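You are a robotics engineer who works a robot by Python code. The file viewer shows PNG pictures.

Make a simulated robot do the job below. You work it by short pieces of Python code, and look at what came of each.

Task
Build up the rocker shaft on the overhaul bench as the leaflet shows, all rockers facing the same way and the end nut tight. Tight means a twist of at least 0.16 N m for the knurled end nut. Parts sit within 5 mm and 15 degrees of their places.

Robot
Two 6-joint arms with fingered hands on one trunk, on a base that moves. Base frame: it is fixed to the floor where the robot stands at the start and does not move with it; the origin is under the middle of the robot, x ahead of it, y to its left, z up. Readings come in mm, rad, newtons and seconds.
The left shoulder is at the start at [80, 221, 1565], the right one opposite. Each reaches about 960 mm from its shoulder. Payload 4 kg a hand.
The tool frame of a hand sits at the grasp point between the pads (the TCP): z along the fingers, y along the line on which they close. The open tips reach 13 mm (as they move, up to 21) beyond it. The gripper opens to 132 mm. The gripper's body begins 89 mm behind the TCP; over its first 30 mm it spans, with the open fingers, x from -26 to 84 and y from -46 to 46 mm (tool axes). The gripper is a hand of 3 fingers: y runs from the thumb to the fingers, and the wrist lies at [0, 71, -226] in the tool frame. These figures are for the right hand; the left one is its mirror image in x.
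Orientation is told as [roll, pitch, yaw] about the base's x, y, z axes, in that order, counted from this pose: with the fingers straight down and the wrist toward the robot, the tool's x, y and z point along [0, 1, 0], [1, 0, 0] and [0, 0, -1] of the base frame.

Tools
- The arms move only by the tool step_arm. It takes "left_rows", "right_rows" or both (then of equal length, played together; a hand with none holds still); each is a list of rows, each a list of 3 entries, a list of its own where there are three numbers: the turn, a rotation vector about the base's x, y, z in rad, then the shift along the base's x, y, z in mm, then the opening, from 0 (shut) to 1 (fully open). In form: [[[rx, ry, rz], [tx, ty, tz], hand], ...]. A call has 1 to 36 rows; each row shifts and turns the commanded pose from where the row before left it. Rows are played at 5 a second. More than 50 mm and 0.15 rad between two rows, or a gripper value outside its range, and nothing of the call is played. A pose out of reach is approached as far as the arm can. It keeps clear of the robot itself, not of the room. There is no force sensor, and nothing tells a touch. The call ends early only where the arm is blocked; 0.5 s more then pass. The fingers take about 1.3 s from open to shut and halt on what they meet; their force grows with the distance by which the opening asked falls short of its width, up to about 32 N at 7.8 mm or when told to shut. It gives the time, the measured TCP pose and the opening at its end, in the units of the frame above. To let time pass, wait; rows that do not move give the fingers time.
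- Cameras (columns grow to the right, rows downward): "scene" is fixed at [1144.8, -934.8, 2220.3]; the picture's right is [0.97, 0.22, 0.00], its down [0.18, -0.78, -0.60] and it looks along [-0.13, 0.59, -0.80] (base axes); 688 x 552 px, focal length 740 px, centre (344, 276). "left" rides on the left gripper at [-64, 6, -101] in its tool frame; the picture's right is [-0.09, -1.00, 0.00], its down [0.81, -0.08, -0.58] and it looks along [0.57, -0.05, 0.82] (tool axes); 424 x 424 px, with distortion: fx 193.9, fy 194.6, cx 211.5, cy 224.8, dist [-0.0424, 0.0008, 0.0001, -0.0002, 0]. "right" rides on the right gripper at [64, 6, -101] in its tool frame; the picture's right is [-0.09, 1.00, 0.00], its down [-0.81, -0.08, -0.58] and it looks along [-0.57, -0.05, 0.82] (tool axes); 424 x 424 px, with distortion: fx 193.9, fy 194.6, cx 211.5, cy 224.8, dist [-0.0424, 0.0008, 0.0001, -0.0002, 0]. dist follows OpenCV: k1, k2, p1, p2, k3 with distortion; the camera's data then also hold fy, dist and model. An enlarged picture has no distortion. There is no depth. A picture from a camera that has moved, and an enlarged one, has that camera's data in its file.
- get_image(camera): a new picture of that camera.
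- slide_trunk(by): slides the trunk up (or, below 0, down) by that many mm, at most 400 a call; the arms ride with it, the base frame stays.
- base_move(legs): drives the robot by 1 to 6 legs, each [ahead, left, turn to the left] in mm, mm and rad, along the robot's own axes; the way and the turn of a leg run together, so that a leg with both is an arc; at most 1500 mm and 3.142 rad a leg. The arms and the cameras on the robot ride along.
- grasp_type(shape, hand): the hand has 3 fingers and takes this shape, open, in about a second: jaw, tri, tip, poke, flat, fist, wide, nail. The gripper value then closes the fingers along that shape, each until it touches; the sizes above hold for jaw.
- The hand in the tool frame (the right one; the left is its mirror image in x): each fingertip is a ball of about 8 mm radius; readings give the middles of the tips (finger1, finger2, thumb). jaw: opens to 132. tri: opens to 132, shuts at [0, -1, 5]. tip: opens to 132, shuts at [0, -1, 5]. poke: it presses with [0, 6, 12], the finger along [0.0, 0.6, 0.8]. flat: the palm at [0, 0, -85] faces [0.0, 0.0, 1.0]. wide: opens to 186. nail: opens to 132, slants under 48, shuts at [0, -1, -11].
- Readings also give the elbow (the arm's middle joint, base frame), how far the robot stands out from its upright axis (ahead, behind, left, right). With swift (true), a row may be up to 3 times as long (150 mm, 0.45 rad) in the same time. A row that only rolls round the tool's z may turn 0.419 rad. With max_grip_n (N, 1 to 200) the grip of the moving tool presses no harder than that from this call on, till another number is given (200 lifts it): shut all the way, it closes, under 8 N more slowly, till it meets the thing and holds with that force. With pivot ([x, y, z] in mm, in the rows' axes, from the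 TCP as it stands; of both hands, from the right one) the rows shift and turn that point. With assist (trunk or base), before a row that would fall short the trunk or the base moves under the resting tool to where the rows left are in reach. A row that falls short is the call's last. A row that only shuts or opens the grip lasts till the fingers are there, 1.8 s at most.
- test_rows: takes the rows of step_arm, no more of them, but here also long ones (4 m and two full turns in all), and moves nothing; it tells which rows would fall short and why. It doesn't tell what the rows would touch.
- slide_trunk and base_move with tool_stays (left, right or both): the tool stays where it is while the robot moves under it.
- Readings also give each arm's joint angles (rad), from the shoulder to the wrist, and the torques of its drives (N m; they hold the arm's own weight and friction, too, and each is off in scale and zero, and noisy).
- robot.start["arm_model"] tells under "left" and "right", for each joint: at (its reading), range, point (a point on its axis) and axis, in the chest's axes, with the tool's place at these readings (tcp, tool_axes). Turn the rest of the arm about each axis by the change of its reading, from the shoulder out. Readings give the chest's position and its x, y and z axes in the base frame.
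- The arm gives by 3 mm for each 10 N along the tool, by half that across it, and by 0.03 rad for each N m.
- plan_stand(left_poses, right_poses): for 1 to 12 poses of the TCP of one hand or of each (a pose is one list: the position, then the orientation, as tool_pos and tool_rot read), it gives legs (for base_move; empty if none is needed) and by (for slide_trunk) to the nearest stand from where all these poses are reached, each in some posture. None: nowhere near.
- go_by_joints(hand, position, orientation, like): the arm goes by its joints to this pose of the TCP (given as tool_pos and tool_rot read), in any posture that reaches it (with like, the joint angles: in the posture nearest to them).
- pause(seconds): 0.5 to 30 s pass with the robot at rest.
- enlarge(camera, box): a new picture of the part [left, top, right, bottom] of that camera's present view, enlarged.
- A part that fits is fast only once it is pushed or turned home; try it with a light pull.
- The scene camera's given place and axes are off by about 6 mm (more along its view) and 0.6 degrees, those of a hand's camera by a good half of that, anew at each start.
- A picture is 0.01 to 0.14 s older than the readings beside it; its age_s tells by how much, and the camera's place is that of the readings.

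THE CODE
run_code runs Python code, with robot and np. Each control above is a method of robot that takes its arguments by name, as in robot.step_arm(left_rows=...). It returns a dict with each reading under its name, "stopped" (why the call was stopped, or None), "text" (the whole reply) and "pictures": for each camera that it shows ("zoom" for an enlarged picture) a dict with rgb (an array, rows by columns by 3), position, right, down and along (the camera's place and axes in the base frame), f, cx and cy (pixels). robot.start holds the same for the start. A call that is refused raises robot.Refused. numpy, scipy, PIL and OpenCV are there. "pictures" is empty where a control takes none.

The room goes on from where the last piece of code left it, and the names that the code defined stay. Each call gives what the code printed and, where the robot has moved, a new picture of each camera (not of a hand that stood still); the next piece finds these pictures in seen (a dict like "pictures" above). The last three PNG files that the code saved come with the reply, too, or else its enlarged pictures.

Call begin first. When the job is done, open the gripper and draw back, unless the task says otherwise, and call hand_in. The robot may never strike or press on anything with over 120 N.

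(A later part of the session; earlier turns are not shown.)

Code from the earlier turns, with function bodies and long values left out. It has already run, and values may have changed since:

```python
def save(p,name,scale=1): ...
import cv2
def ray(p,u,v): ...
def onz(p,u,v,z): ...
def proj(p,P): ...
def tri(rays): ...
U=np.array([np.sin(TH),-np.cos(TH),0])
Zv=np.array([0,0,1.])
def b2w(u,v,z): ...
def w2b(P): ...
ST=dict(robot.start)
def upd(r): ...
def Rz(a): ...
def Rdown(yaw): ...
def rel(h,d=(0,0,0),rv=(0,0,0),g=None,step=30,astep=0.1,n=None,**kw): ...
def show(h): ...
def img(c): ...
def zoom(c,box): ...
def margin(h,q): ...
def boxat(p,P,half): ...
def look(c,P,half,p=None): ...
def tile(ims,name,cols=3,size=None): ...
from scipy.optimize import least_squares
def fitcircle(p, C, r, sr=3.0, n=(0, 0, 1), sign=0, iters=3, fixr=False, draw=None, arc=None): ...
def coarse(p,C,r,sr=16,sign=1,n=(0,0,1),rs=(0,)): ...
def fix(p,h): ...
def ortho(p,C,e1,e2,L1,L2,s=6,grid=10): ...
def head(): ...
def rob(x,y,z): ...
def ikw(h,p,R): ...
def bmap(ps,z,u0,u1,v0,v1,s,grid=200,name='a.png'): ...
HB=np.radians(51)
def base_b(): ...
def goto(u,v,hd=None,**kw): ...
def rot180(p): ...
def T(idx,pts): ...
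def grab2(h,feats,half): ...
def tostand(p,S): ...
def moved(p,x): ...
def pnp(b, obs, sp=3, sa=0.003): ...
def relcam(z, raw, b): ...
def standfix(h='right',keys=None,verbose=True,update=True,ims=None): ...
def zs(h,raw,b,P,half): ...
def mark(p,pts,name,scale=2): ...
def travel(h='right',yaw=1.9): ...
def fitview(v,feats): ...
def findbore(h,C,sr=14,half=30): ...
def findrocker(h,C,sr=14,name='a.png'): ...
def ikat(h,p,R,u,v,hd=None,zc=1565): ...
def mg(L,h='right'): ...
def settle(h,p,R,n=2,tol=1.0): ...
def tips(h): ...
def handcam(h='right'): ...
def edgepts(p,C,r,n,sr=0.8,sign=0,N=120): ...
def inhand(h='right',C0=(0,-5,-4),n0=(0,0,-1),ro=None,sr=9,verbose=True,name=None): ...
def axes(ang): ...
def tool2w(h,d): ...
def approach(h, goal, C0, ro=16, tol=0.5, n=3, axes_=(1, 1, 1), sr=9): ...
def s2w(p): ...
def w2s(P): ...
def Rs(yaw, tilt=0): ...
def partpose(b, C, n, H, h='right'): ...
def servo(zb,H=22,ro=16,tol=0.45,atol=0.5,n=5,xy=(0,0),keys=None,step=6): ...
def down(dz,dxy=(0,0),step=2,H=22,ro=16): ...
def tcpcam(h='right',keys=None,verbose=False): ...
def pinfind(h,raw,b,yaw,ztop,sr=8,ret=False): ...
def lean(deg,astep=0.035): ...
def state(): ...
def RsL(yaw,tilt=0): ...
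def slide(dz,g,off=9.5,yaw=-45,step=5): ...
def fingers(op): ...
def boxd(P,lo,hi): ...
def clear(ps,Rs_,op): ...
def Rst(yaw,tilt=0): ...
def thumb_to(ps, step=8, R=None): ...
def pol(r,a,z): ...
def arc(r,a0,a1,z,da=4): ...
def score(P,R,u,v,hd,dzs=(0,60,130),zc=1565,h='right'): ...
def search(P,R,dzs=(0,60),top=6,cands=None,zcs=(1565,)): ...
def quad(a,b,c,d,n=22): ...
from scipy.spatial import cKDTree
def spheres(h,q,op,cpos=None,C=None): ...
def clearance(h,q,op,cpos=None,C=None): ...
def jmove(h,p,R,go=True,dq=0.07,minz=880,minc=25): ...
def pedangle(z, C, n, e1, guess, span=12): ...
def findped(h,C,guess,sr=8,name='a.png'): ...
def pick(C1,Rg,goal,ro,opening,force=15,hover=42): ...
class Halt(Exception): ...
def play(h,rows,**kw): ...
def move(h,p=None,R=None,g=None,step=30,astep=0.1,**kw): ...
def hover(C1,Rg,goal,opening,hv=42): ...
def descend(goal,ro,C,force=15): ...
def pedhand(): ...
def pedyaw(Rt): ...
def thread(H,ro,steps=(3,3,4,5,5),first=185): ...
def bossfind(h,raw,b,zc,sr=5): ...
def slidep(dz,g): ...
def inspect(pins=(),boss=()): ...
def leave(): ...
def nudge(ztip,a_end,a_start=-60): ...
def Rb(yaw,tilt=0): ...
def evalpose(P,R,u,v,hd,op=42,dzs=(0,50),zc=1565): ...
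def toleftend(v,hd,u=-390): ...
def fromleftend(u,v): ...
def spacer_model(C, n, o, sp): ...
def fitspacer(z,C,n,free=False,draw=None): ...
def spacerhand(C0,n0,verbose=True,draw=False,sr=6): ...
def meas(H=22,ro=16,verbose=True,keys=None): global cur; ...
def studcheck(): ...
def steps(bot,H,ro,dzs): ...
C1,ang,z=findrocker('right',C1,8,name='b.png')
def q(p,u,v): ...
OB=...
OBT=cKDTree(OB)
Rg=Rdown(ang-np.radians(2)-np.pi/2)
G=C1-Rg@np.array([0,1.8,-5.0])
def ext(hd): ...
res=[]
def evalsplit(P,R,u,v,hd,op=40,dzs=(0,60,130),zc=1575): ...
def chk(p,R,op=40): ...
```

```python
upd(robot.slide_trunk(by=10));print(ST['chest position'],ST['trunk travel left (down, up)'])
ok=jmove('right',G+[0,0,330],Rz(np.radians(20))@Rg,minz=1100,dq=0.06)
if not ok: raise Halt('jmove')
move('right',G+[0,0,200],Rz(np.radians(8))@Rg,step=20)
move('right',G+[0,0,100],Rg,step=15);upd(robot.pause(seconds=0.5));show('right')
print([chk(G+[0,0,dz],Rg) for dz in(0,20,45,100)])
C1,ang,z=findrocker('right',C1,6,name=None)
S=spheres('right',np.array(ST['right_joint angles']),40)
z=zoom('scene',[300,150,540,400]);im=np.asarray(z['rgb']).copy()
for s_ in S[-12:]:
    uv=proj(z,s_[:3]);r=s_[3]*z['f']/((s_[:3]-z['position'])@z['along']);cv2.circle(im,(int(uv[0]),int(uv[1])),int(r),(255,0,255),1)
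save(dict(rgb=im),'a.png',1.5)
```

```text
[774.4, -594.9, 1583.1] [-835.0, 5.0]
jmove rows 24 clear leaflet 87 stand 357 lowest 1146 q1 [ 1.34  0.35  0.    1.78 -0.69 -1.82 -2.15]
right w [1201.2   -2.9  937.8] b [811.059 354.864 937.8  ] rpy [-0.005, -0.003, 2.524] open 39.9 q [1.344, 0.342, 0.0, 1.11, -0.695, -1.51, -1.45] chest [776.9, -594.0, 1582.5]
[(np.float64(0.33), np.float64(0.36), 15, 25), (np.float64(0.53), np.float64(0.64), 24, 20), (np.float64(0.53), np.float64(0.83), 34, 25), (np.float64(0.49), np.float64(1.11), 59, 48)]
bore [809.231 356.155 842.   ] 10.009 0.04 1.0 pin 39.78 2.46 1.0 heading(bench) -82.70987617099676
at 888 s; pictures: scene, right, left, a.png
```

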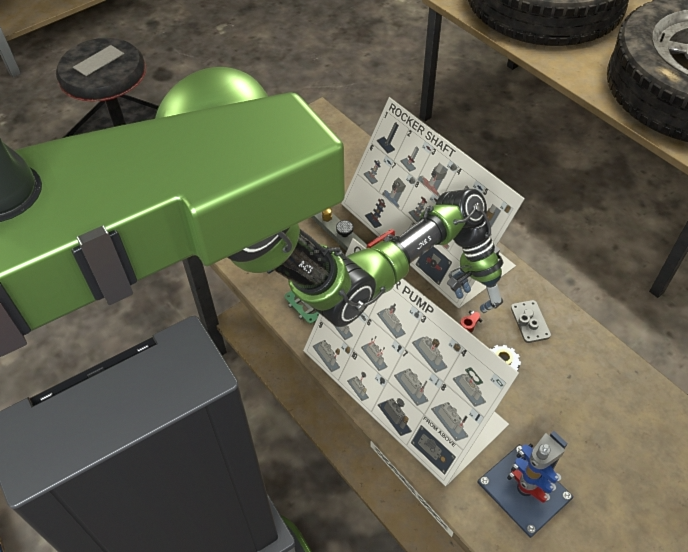

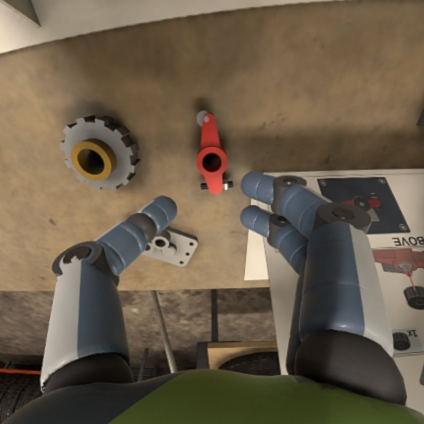

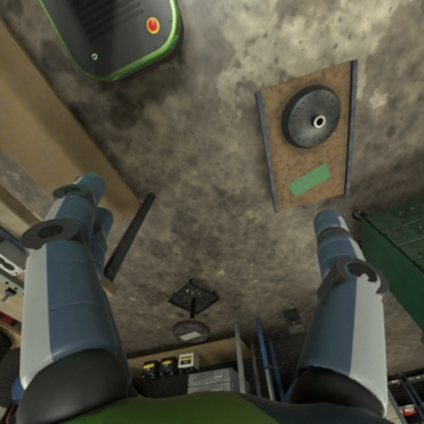

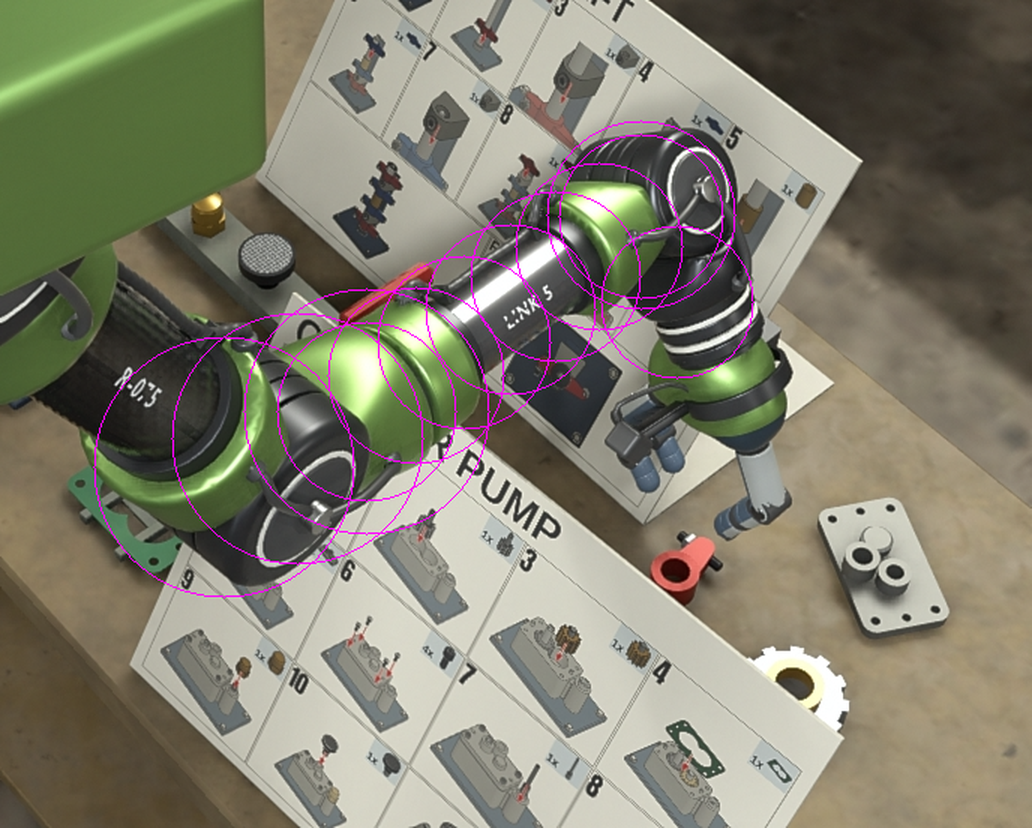

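```python
goal=(0,2.0,-4.5);Rg=Rdown(ang-np.radians(2)-np.pi/2)
C,n=hover(C1,Rg,goal,40)
show('right')
S=spheres('right',np.array(ST['right_joint angles']),40);d=OBT.query(w2b(S[:,:3]))[0]-S[:,3];print(d[:-12].min(),d[-12:].min())
```

```text
in hand: bore top [-0.605  2.557 37.545] tilt deg [-0.364  0.118] outer None res 0.021353742674437015
right w [1202.7   -2.4  879.7] b [811.875 356.218 879.7  ] rpy [-0.001, -0.003, 2.524] open 39.9 q [1.344, 0.426, 0.0, 0.803, -0.717, -1.34, -1.306] chest [777.0, -593.8, 1582.5]
33.24198547975693 25.26120936690998
at 890 s; pictures: scene, right, a.png
```

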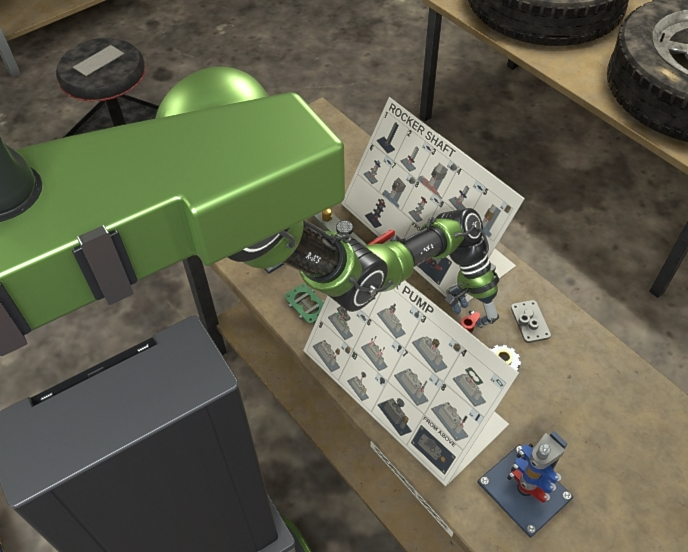

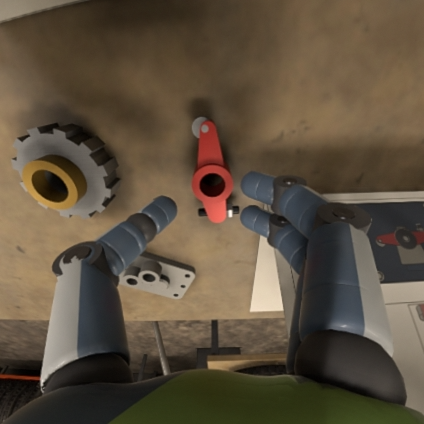

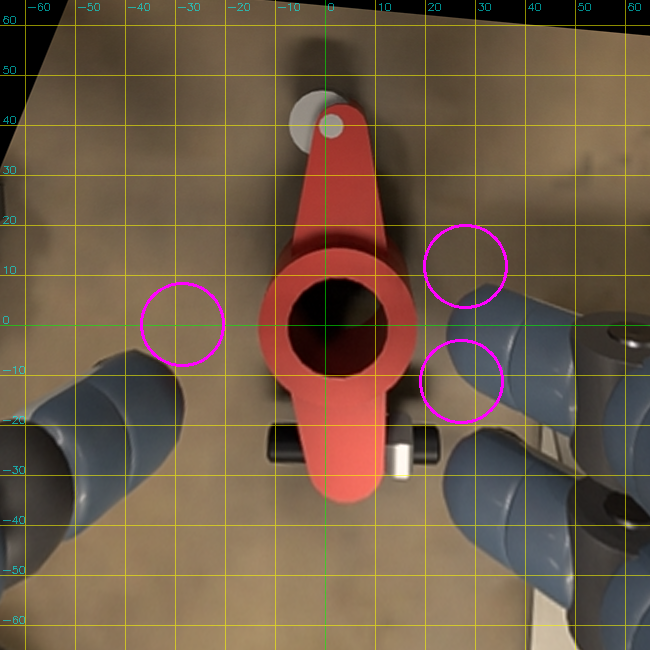

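```python
goal=(0,2.0,-3.5)
cur=descend(goal,16,C,force=15);show('right')
rel('right',[0,0,24],step=6);rel('right',[0,0,76],step=12);upd(robot.pause(seconds=0.5))
c2=inhand(C0=cur[0],ro=16,sr=4)
if np.linalg.norm(c2[0]-cur[0])>2.5: raise Halt('slipped')
cur=c2
move('right',G+[0,0,200],Rz(np.radians(8))@Rg,step=20)
move('right',G+[0,0,330],Rz(np.radians(22))@Rg,step=20)
ok=jmove('right',rob(490,-260,1165),Rdown(head()+2.1),minz=1100,dq=0.06)
cur=inhand(C0=cur[0],ro=16,sr=4)
tests=[(180,0,260),(180,0,175),(150,0,200),(90,0,200),(135,34,126),(110,10,240)]
for u,v,dh in[(1150,-400,0),(1200,-400,0),(1250,-380,0),(1200,-430,0.15)]:
    print(u,v,dh,[mg(ikat('right',s2w([0,0,z]),Rs(y,t),u,v,HB+dh)) for y,t,z in tests])
```

```text
in hand: bore top [-1.115  1.009 17.835] tilt deg [0.001 0.036] outer 15.951444447077776 res 0.019408068523214084
in hand: bore top [-1.043  1.786  7.803] tilt deg [-0.051  0.027] outer 15.953392604836798 res 0.019996897872436747
in hand: bore top [ 1.623  3.374 -3.89 ] tilt deg [-0.112 -0.013] outer 15.974770421568431 res 0.02022317887752756
in hand: bore top [-0.195  1.911 -2.683] tilt deg [-0.059  0.04 ] outer 15.970561962809306 res 0.019835137614332865
25.0 [[12.0, 19.7, 4.7], [-12.4, 20.2, 5.3], [0.4, -21.3, 3.5]]
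23.8 [[12.0, 19.7, 4.7], [-11.5, 20.0, 5.2], [0.2, -19.9, 4.4]]
in hand: bore top [-0.203  2.187 -3.223] tilt deg [-0.486  1.194] outer 15.978387854367416 res 0.019724595039637194
right w [1202.5   -1.5  839.2] b [811.138 356.773 839.2  ] rpy [-0.002, -0.003, 2.523] open 23.8 q [1.342, 0.597, 0.0, 0.358, -0.782, -1.14, -1.108] chest [777.2, -594.7, 1583.5]
in hand: bore top [-0.189  2.199 -3.264] tilt deg [-0.52   1.186] outer 15.950435484043522 res 0.020004934108777128
jmove rows 24 clear leaflet 94 stand 358 lowest 1151 q1 [-0.08  0.13  0.    2.09 -0.64 -1.81 -2.31]
in hand: bore top [ 0.005  1.674 -3.496] tilt deg [0.314 0.386] outer 15.919792587443316 res 0.020453895307332992
1150 -400 0 [0.27, 0.35, 0.62, 0.07, 1.1, 0.24]
1200 -400 0 [0.36, 0.45, 0.61, 0.09, 1.09, 0.23]
1250 -380 0 [0.46, 0.56, 0.57, 0.08, 1.02, 0.19]
1200 -430 0.15 [0.34, 0.42, 0.61, 0.08, 1.11, 0.23]
at 913 s; pictures: scene, right, 2159_zoom.png, 2164_zoom.png, 2170_zoom.png
```

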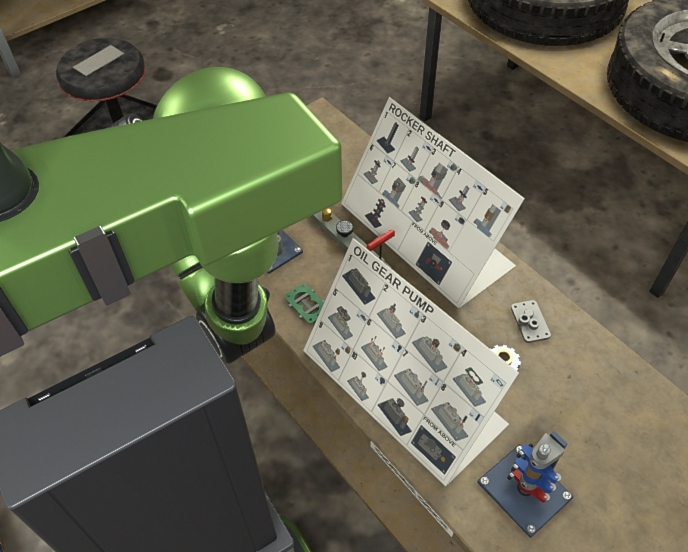

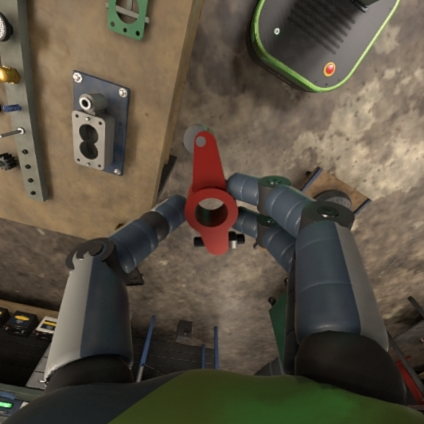

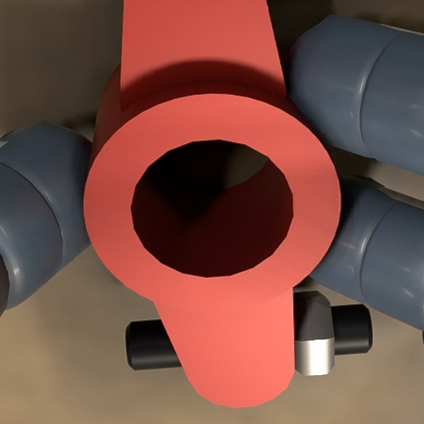

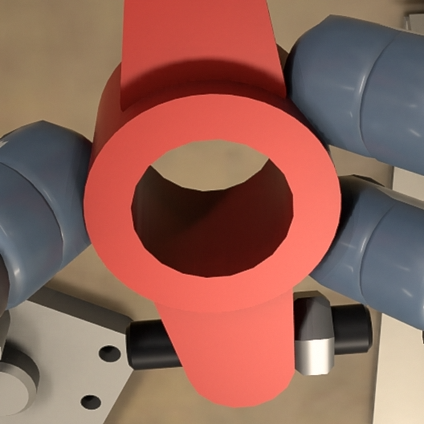

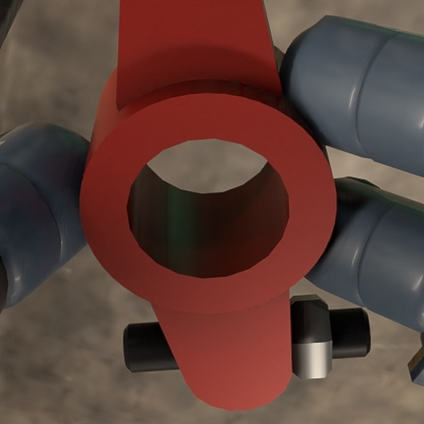

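```python
goto(875,-410);goto(875,-410,HB);goto(1220,-405,HB)
move('right',s2w([0,0,290]),Rs(165));move('right',s2w([0,0,250]),Rs(181));upd(robot.pause(seconds=0.5));show('right')
WK=['wFR','wFL','wBR','wBL']
raw,b=standfix(keys=WK)
bot,ax,pt,Rt=servo(200,tol=0.9,n=3,keys=WK)
raw,b=standfix(keys=WK,update=False);pinfind('right',raw,b,0,bot[2]+22)
```

```text
base (array([ 876.835, -404.575]), np.float64(134.4731945172042))
base (array([ 875.835, -411.873]), np.float64(50.649469089564775))
base (array([1215.293, -402.982]), np.float64(50.649469089564775))
right w [1352.8 -350.7 1082.9] b [1152.215  188.851 1082.9  ] rpy [-0.002, 0.006, -2.234] open 23.8 q [-0.552, 0.384, 0.0, 1.473, -0.353, -1.239, -2.604] chest [1018.2, -839.9, 1582.7]
pnp ['wFR', 'wFL', 'wBR'] [ 1.485 -0.366 -0.744] [-0.177 -0.023 -1.753] res 0.005
bottom [  0.776  -1.142 231.534] tilt [-0.22  -0.612] | tcp cam [  1.036  -0.063 250.042] read [  2.593   1.    250.13 ] | hand [-0.366  1.288 -3.498] [-0.322  0.245]
bottom [ -1.337  -1.984 200.443] tilt [0.251 0.35 ] | tcp cam [ -0.938  -0.582 218.907] read [  1.566  -0.596 218.73 ] | hand [-0.354  1.296 -3.521] [-0.342  0.18 ]
bottom [ -0.019   0.544 200.969] tilt [ 0.036 -0.143] | tcp cam [  0.304   1.92  219.429] read [  3.667   2.377 219.63 ] | hand [-0.338  1.443 -3.532] [-0.153  0.402]
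pnp ['wFR', 'wBR'] [-2.117  0.204  0.463] [ 0.016  0.17  -0.379] res 0.002
pin: yaw 1.9 top z 223.5 | at given z: yaw 2.0 r 39.8 | size 2.44 fit 1.00
at 930 s; pictures: scene, right, left, 2211_zoom.png, 2212_zoom.png, 2213_zoom.png
```

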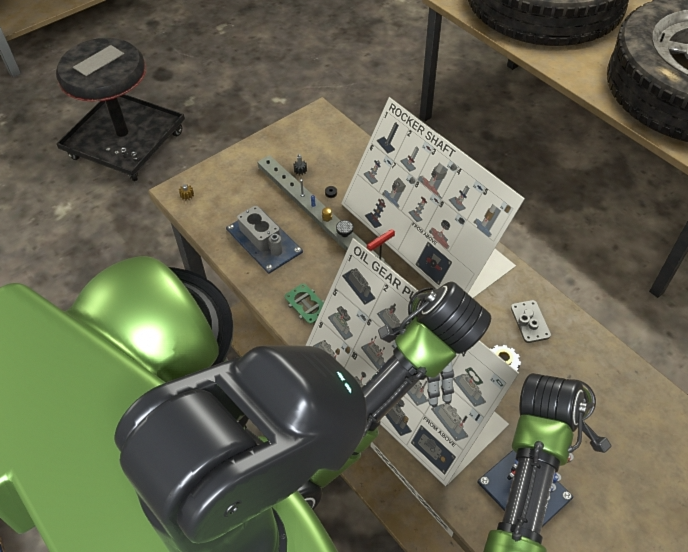

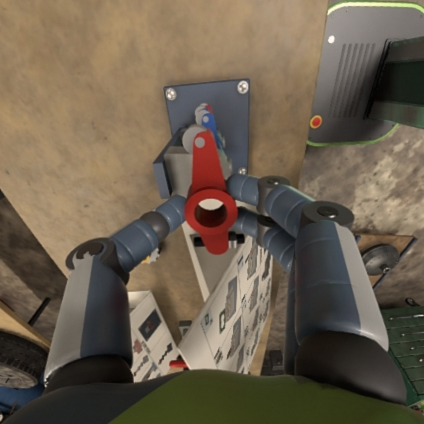

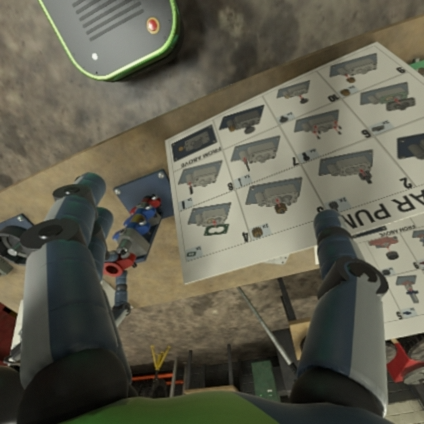

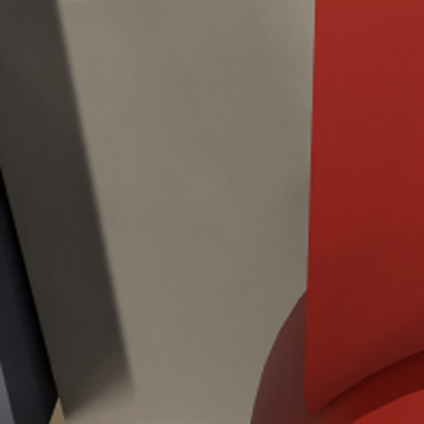

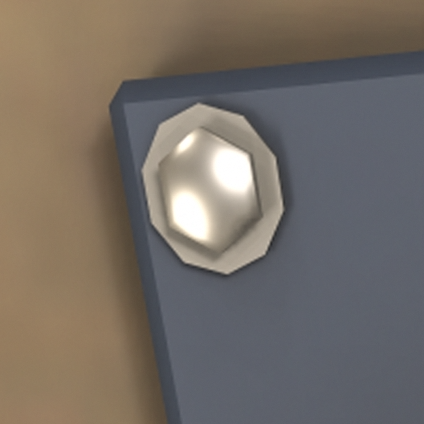

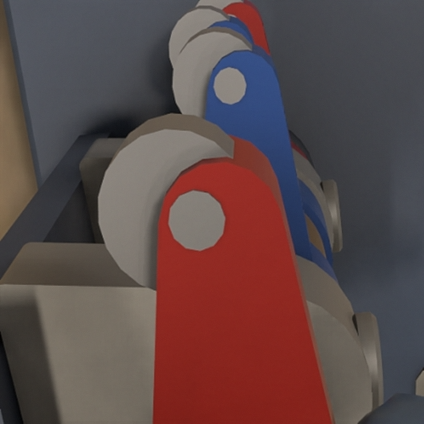

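```python
WK=['wFR','wBR']
bot,ax,pt,Rt=servo(185,tol=0.7,n=3,keys=WK)
studcheck()
```

```text
bottom [ -0.032   0.551 200.964] tilt [ 0.045 -0.131] | tcp cam [  0.302   1.92  219.434] read [  3.667   2.377 219.63 ] | hand [-0.345  1.431 -3.523] [-0.143  0.39 ]
bottom [  0.685   0.368 185.093] tilt [ 0.076 -0.089] | tcp cam [  1.077   1.746 203.633] read [  3.153   1.579 203.13 ] | hand [-0.396  1.424 -3.451] [-0.169  0.387]
bottom [  0.713   0.343 185.143] tilt [ 0.055 -0.099] | tcp cam [  1.096   1.718 203.679] read [  3.216   1.501 203.23 ] | hand [-0.394  1.426 -3.455] [-0.19  0.39]
bottom [ -0.764   0.197 185.011] tilt [ 0.094 -0.16 ] | tcp cam [ -0.376   1.553 203.537] read [  2.296   0.89  203.53 ] | hand [-0.388  1.427 -3.466] [-0.196  0.408]
at 933 s; pictures: scene, right, a.png
```

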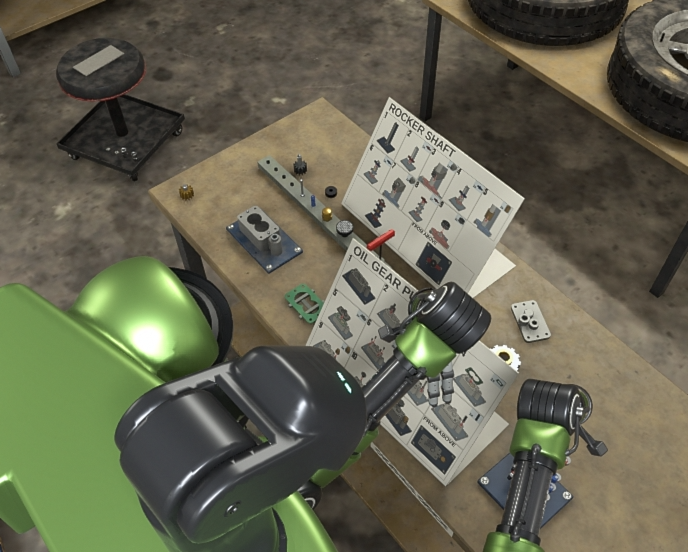

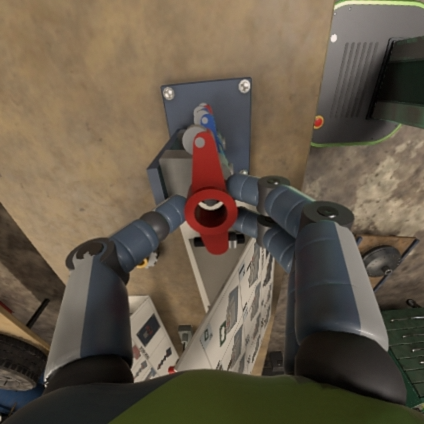

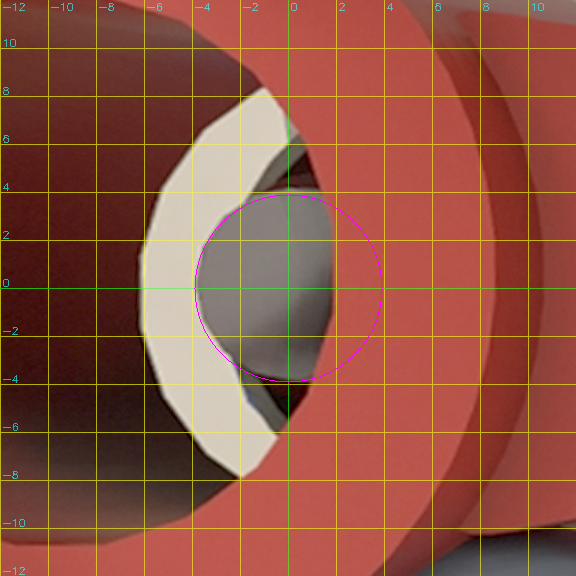

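```python
bot,ax,pt,Rt=steps(bot,22,16,(3,3,4,5,5))
print(w2s(tips('right')))
rel('right',[0,0,-(bot[2]-161)],step=2);upd(robot.pause(seconds=0.5))
raw,b,pt,Rt=tcpcam();pinfind('right',raw,b,2,183)
save(zoom('right',[120,100,310,290]),'a.png',2)
save(look('left',s2w([0,10,170]),55),'b.png',2)
```

```text
bottom [ -0.62   -0.094 182.103] tilt [ 0.185 -0.132] | tcp cam [ -0.191   1.271 200.644] read [  1.5     0.763 201.03 ] | hand [-0.399  1.426 -3.449] [-0.2    0.403]
bottom [ -0.025   0.08  178.617] tilt [-0.597 -0.205] | tcp cam [  0.193   1.405 197.242] read [  1.358   1.419 197.33 ] | hand [-0.48   1.417 -3.363] [-0.865  0.515]
bottom [  0.106  -0.306 174.775] tilt [ 0.137 -0.331] | tcp cam [  0.536   1.003 193.343] read [  3.216   1.501 193.23 ] | hand [-0.409  1.443 -3.425] [-0.099  0.521]
bottom [  0.066   0.608 170.026] tilt [ 0.137 -0.2  ] | tcp cam [  0.5     1.975 188.607] read [  1.839   2.575 188.13 ] | hand [-0.421  1.458 -3.408] [-0.224  0.518]
bottom [  0.263   0.362 165.683] tilt [ 0.076 -0.225] | tcp cam [  0.704   1.715 184.304] read [  2.886   2.391 184.13 ] | hand [-0.447  1.449 -3.37 ] [-0.238  0.477]
[[ 15.232 -16.66  178.858]
 [ -8.354 -17.789 179.056]
 [  2.79   22.273 179.649]]
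pin: yaw 0.6 top z 183.0 | at given z: yaw 0.5 r 39.9 | size 2.43 fit 1.00
at 942 s; pictures: scene, right, a.png, b.png
```

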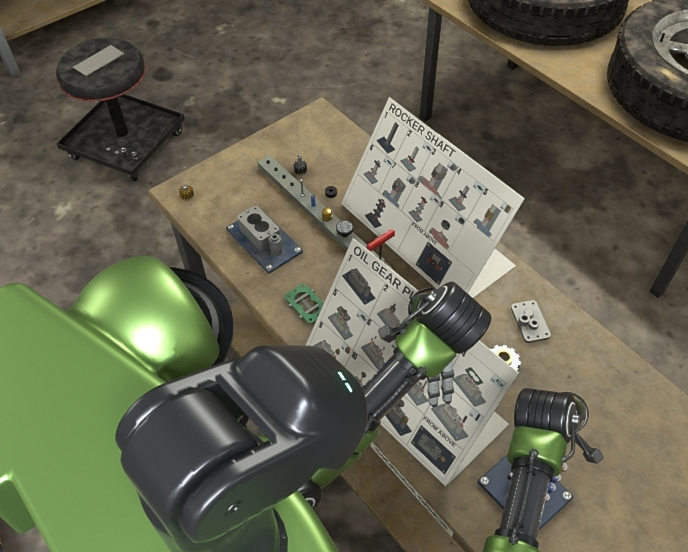

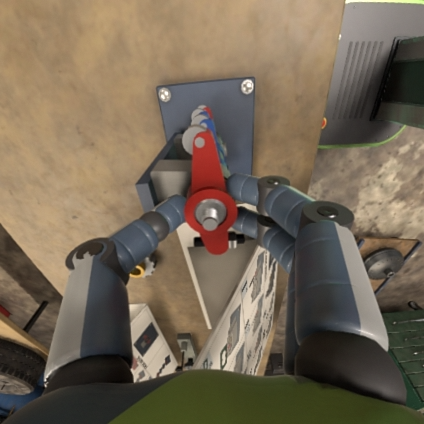

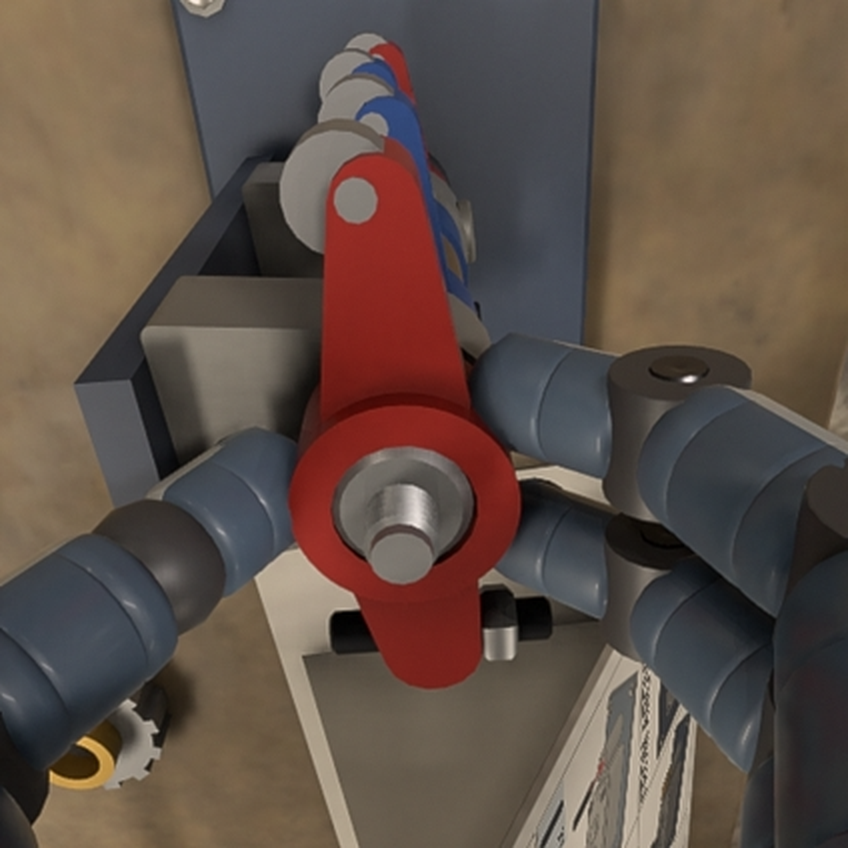

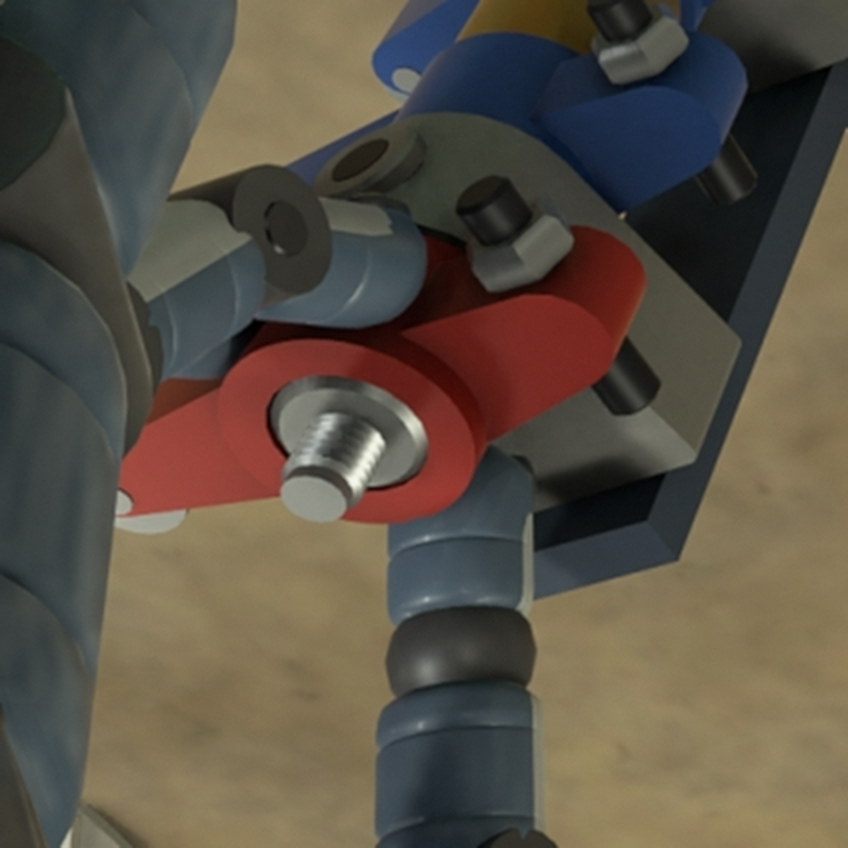

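```python
rel('right',[0,0,-1.5]);
rel('right',g=0.255);upd(robot.pause(seconds=0.6));print(ST['right_opening'])
i1=zoom('right',[140,120,290,270])
rel('right',[0,0,24],step=5);rel('right',[0,0,40],step=12)
move('right',s2w([45,-70,250]),Rs(125,10),g=0.8);upd(robot.pause(seconds=0.5))
raw,b=standfix()
for zt in(34,80.5,135,181): pinfind('right',raw,b,0,zt)
z=zs('right',raw,b,[0,0,115],110);z2=zs('right',raw,b,[0,0,182],24)
C,r,rms,fr=fitcircle(z2,np.array([0,0,181.]),16,1.0);print(C,r,fr,b['position'])
tile([i1,rot180(z),rot180(z2)],'a.png',3)
```

```text
33.7
pnp ['wFR', 'wFL', 'wBR', 'stud'] [-2.021 -0.829 -0.501] [ 0.589 -0.781 -1.   ] res 0.009
pin: yaw 2.7 top z 34.6 | at given z: yaw 3.0 r 39.8 | size 2.45 fit 1.00
pin: yaw 7.8 top z 78.2 | at given z: yaw 5.9 r 40.1 | size 2.46 fit 0.99
pin: yaw -0.1 top z 134.9 | at given z: yaw -0.2 r 39.9 | size 2.44 fit 1.00
pin: yaw 0.3 top z 181.6 | at given z: yaw 1.1 r 39.8 | size 2.45 fit 1.00
[ -0.09   -0.523 181.   ] 15.95915619959672 0.7777777777777778 [  82.487 -139.237  341.162]
at 950 s; pictures: scene, right, a.png
```

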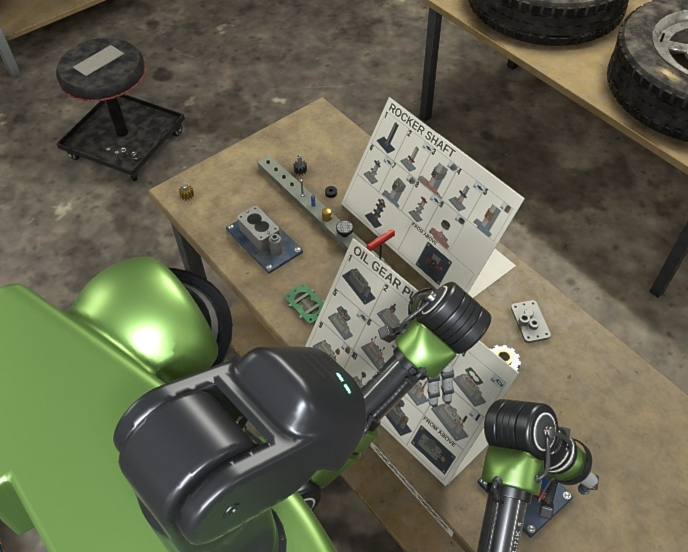

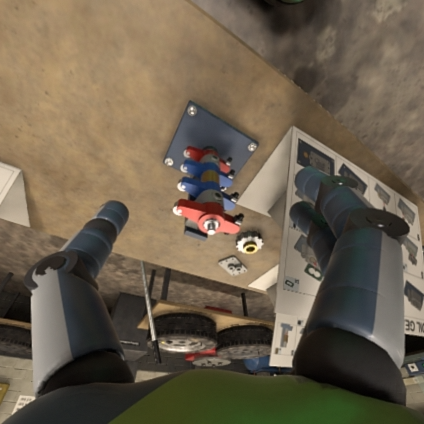

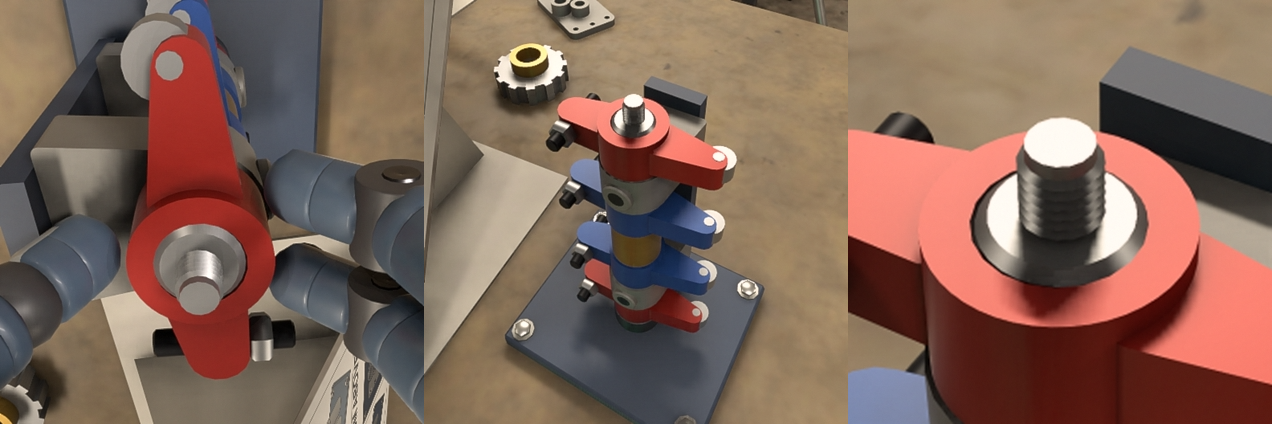

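```python
leave()
for u,v,hd in[(-400,450,-70),(-390,400,-70),(-400,330,-60)]:
    for zc in(1540,1500):
        print(u,v,hd,zc,[(y,evalpose(b2w(286,363,835),Rb(y),u,v,hd,op=44,dzs=(0,45,100),zc=zc)) for y in(20,35,50,65,80)])
```

```text
-400 450 -70 1540 [(20, [0.12, 35.12]), (35, [0.35, 28.16]), (50, [0.49, 25.66]), (65, [0.58, 20.74]), (80, [0.35, 11.63])]
-400 450 -70 1500 [(20, [0.41, 35.12]), (35, [0.56, 28.16]), (50, [0.7, 25.66]), (65, [0.61, 20.74]), (80, [0.31, 11.63])]
-390 400 -70 1540 [(20, None), (35, [0.28, 28.16]), (50, [0.44, 25.66]), (65, [0.54, 20.74]), (80, [0.47, 11.63])]
-390 400 -70 1500 [(20, [0.36, 35.12]), (35, [0.51, 28.16]), (50, [0.65, 25.67]), (65, [0.71, 20.74]), (80, [0.42, 11.63])]
-400 330 -60 1540 [(20, None), (35, [0.27, 28.16]), (50, [0.44, 25.68]), (65, [0.55, 20.74]), (80, [0.57, 11.63])]
-400 330 -60 1500 [(20, [0.31, 35.12]), (35, [0.45, 28.16]), (50, [0.6, 25.67]), (65, [0.74, 20.74]), (80, [0.51, 11.63])]
at 953 s; pictures: scene, right
```

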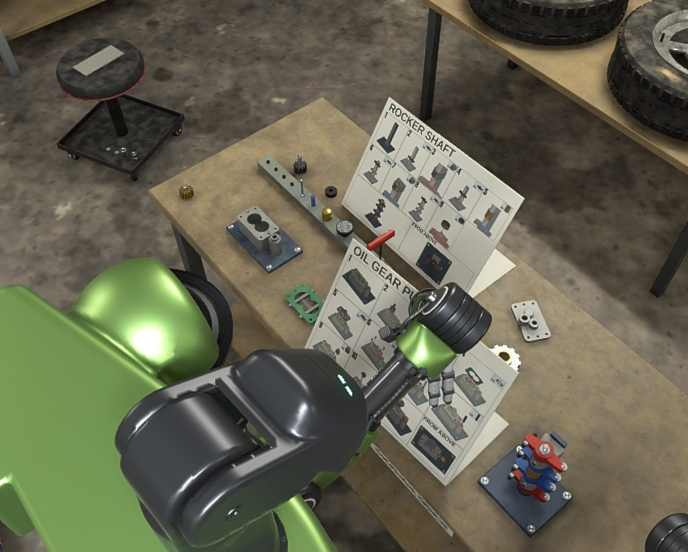

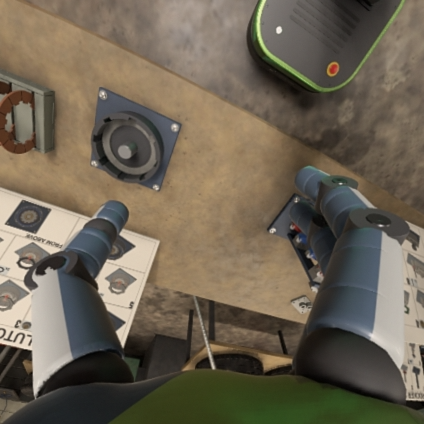

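```python
rel('right',g=0.33)
toleftend(450,-70,u=-405)
upd(robot.slide_trunk(by=-70))
ok=jmove('right',b2w(270,363,960),Rb(55),minz=920);upd(robot.pause(seconds=0.5))
raw=img('right');bA=fix(raw,'right');zA=relcam(zoom('right',boxat(bA,b2w(286,363,830),32)),raw,bA)
move('right',b2w(225,385,935),Rb(45,15));upd(robot.pause(seconds=0.5))
raw=img('right');bB=fix(raw,'right');zB=relcam(zoom('right',boxat(bB,b2w(286,363,830),32)),raw,bB)
ims=[];rays=[]
for z in(zA,zB):
    C,r=coarse(z,b2w(286,363,832),4.6,12,rs=(-.5,0,.5));d=np.asarray(z['rgb']).copy();C,r,rms,fr=fitcircle(z,C,r,0.9,sign=1,draw=d);print(w2b(C),r,rms,fr)
    C2,r2,rms2,fr2=fitcircle(z,C,15.7,1.2,draw=d);print(w2b(C2),r2,rms2,fr2)
    ims.append(d);rays.append((z['position'],(C-z['position'])/np.linalg.norm(C-z['position'])))
Cn,e=tri(rays);print(w2b(Cn),e)
vd=zB['position']-C;vd[2]=0;vd/=np.linalg.norm(vd)
ims.append(ortho(zB,C+vd*16-[0,0,6],np.cross(Zv,vd),Zv,20,20,10.6,2))
tile(ims,'a.png',3)
```

```text
base (array([ 306.029, -396.038]), np.float64(49.67544083784237))
base (array([-164.942, -373.513]), np.float64(49.67544083784237))
base (array([-408.405, -331.583]), np.float64(49.73273661735546))
base (array([-415.804,  446.81 ]), np.float64(-20.168114388604977))
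base (array([-406.408,  454.44 ]), np.float64(-19.881635491039564))
jmove rows 9 clear leaflet 81 stand 816 lowest 947 q1 [ 0.08  0.28  0.    1.46 -0.54 -1.29 -2.23]
[294.429 359.717 832.   ] 5.302989202816235 0.01848417813792117 1.0
[294.397 359.696 832.   ] 15.60372133851858 0.10089377985491073 0.9722222222222222
[293.551 360.616 832.   ] 5.316684541000836 0.02474385400695661 1.0
[293.502 360.615 832.   ] 15.659034483071212 0.09627239375310402 0.9583333333333334
[295.06  360.556 829.824] [0.43, 0.43]
at 983 s; pictures: scene, right, left, a.png
```

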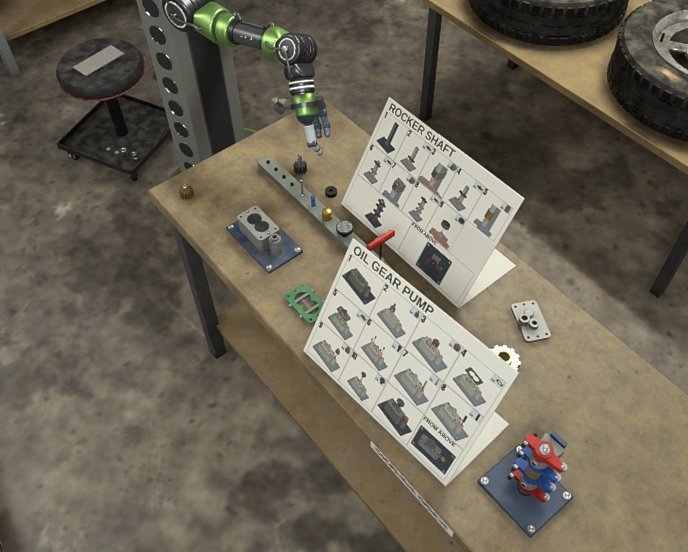

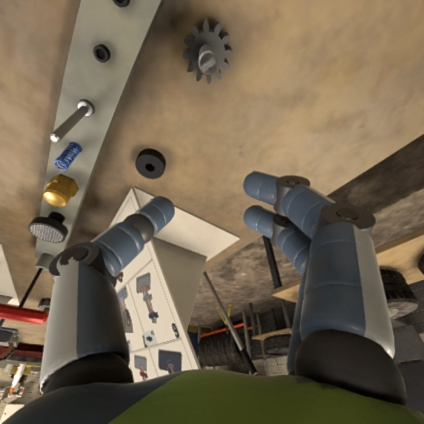

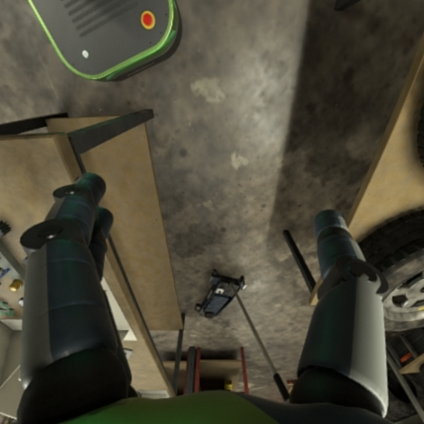

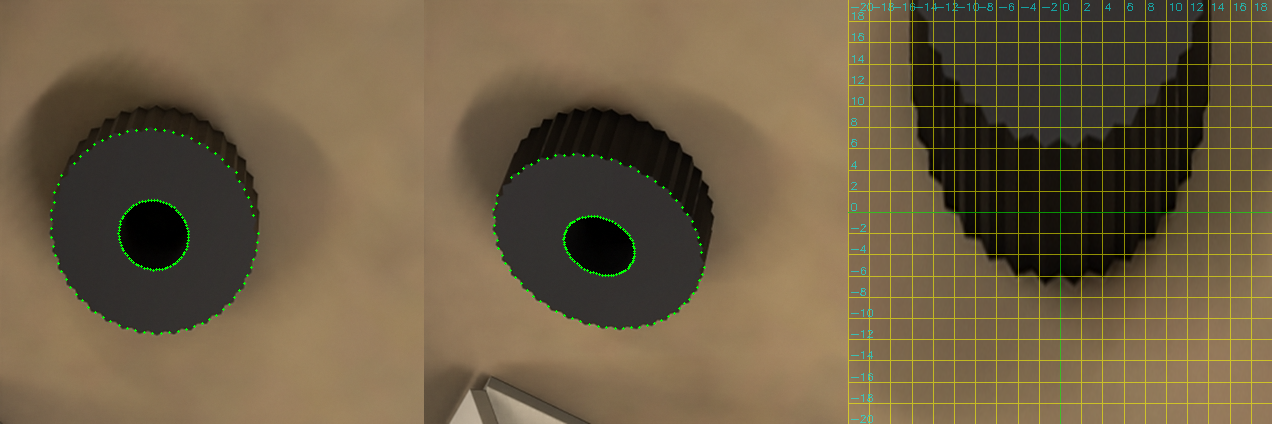

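```python
RBS=[10.05]
def inhand(h='right',C0=(0,-5,-4),n0=(0,0,-1),ro=None,sr=9,verbose=True,name=None):
    RB=RBS[0]
    raw,b=handcam(h);C0=np.array(C0,float);n=np.array(n0,float);n/=np.linalg.norm(n)
    z=relcam(zoom(h,boxat(b,C0,24)),raw,b)
    C,r=coarse(z,C0,RB,sr,n=n,rs=np.array((-.06,-.03,0,.03,.06))*RB);C,r,rms,fr=fitcircle(z,C,r,0.9,n=n,sign=1)
    o=b['position'];C=o+(C-o)*RB/r;rO=ro
    for it in range(3):
        E=[edgepts(z,C,RB,n,sign=1,sr=0.6)]+([edgepts(z,C,rO,n,sr=1.0,N=360)] if ro else [])
        def res(x):
            nn=n+np.array([x[3],x[4],0]);nn/=np.linalg.norm(nn);out=[]
            for D,rad,w in zip(E,(RB,x[5]),(1,0.15)):
                P=o+D*(((x[:3]-o)@nn)/(D@nn))[:,None];out.append(w*(np.linalg.norm(P-x[:3],axis=1)-rad))
            return np.r_[np.concatenate(out),(x[5]-(rO or 0))*0.01]
        s=least_squares(res,np.r_[C,0,0,rO or 0],loss='soft_l1',f_scale=0.05)
        C=s.x[:3];n=n+np.array([s.x[3],s.x[4],0]);n/=np.linalg.norm(n);rO=s.x[5] if ro else None
    if verbose: print('in hand: hole top',C,'tilt deg',np.degrees(n[:2]),'outer',rO,'res',np.median(np.abs(s.fun)))
    if name: save(z,name,1.5)
    return C,n
RBS[0]=5.3
C1=b2w(294,360,832.5);Rg=Rb(52);goal=(0,1.8,0.8)
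print([chk(C1+[0,0,dz],Rg,44) for dz in(1,40)])
move('right',C1+[0,0,90]-20*U,Rg,step=15)
C,n=hover(C1,Rg,goal,42,hv=36)
C,n=inhand(C0=C,ro=15.6,sr=3)
```

```text
[(np.float64(0.81), np.float64(0.85), 23, 58), (np.float64(0.95), np.float64(1.04), 37, 72)]
in hand: hole top [-1.047  1.406 36.519] tilt deg [-0.031  0.092] outer None res 0.01952372839617489
in hand: hole top [-0.908  1.408 36.256] tilt deg [-0.616  0.009] outer 15.61604966373836 res 0.021058913904654683
at 987 s; pictures: scene, right, a.png
```

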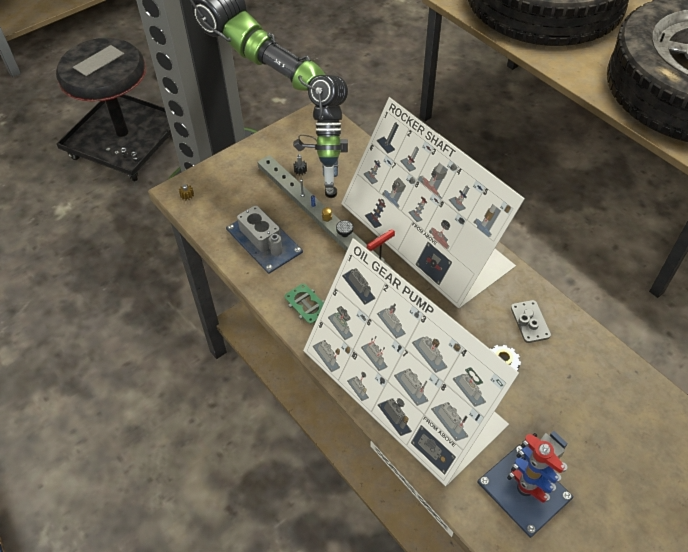

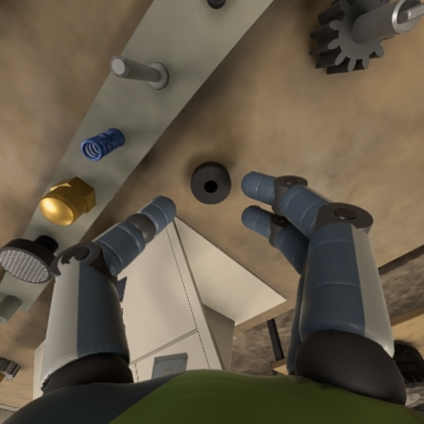

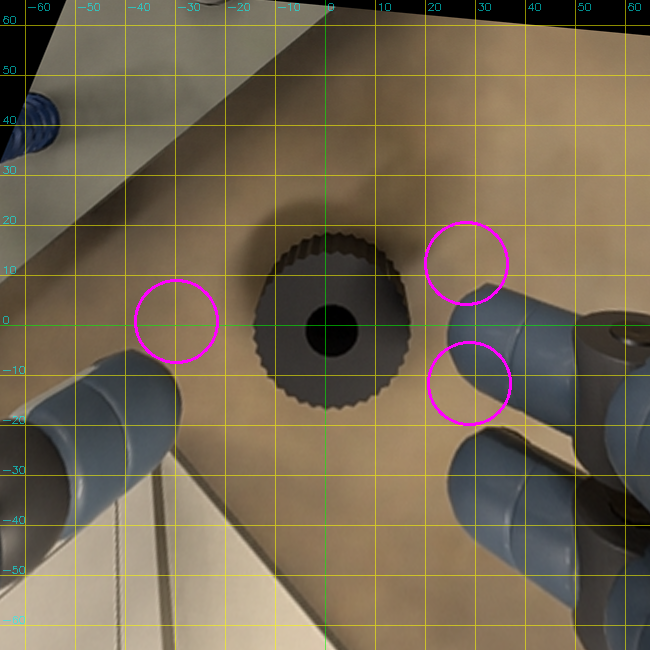

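```python
b=fix(img('right'),'right');Pb=onz(b,161,75,842);o,d=ray(b,117,65);t=((Pb-o)[:2]@d[:2])/(d[:2]@d[:2]);top=o+t*d;print('pin',w2b(Pb),w2b(top),'camera at grasp',w2b(b['position']-[0,0,36]))
if b['position'][2]-36-top[2]<22: raise Halt('pin')
cur=descend(goal,None,C,force=14)
i1=zoom('right',[130,120,300,290])
rel('right',[0,0,12],step=4);upd(robot.pause(seconds=0.5));print(ST['right_opening'],ST['right_fingertips'])
c2=inhand(C0=cur[0],ro=None,sr=4)
tile([i1,zoom('right',[130,120,300,290])],'a.png',2)
if np.linalg.norm(c2[0]-cur[0])>2.5: raise Halt('slipped')
cur=c2
```

```text
pin [266.083 292.347 842.   ] [266.633 292.708 900.776] camera at grasp [251.754 315.362 933.821]
in hand: hole top [-0.394  1.404 22.524] tilt deg [-0.128  0.084] outer None res 0.01949023630480795
in hand: hole top [ 0.783  1.233 12.135] tilt deg [-0.09 -0.  ] outer None res 0.01965500127074371
in hand: hole top [0.045 2.159 2.142] tilt deg [-0.144 -0.077] outer None res 0.019794312455169383
in hand: hole top [0.138 2.121 1.639] tilt deg [-0.238 -0.12 ] outer None res 0.01938545282106663
26.4 [[11.8, 20.2, 5.0], [-12.0, 20.2, 5.5], [0.2, -21.4, 3.3]]
25.6 [[11.8, 20.2, 5.0], [-12.0, 20.2, 5.5], [-0.1, -19.5, 3.6]]
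in hand: hole top [0.251 1.98  1.188] tilt deg [-0.084  0.913] outer None res 0.019648406093706328
25.6 [[11.8, 20.2, 5.0], [-12.0, 20.2, 5.5], [-0.1, -19.5, 3.6]]
in hand: hole top [0.289 1.992 1.213] tilt deg [0.053 1.047] outer None res 0.0195993386765152
at 997 s; pictures: scene, right, a.png
```

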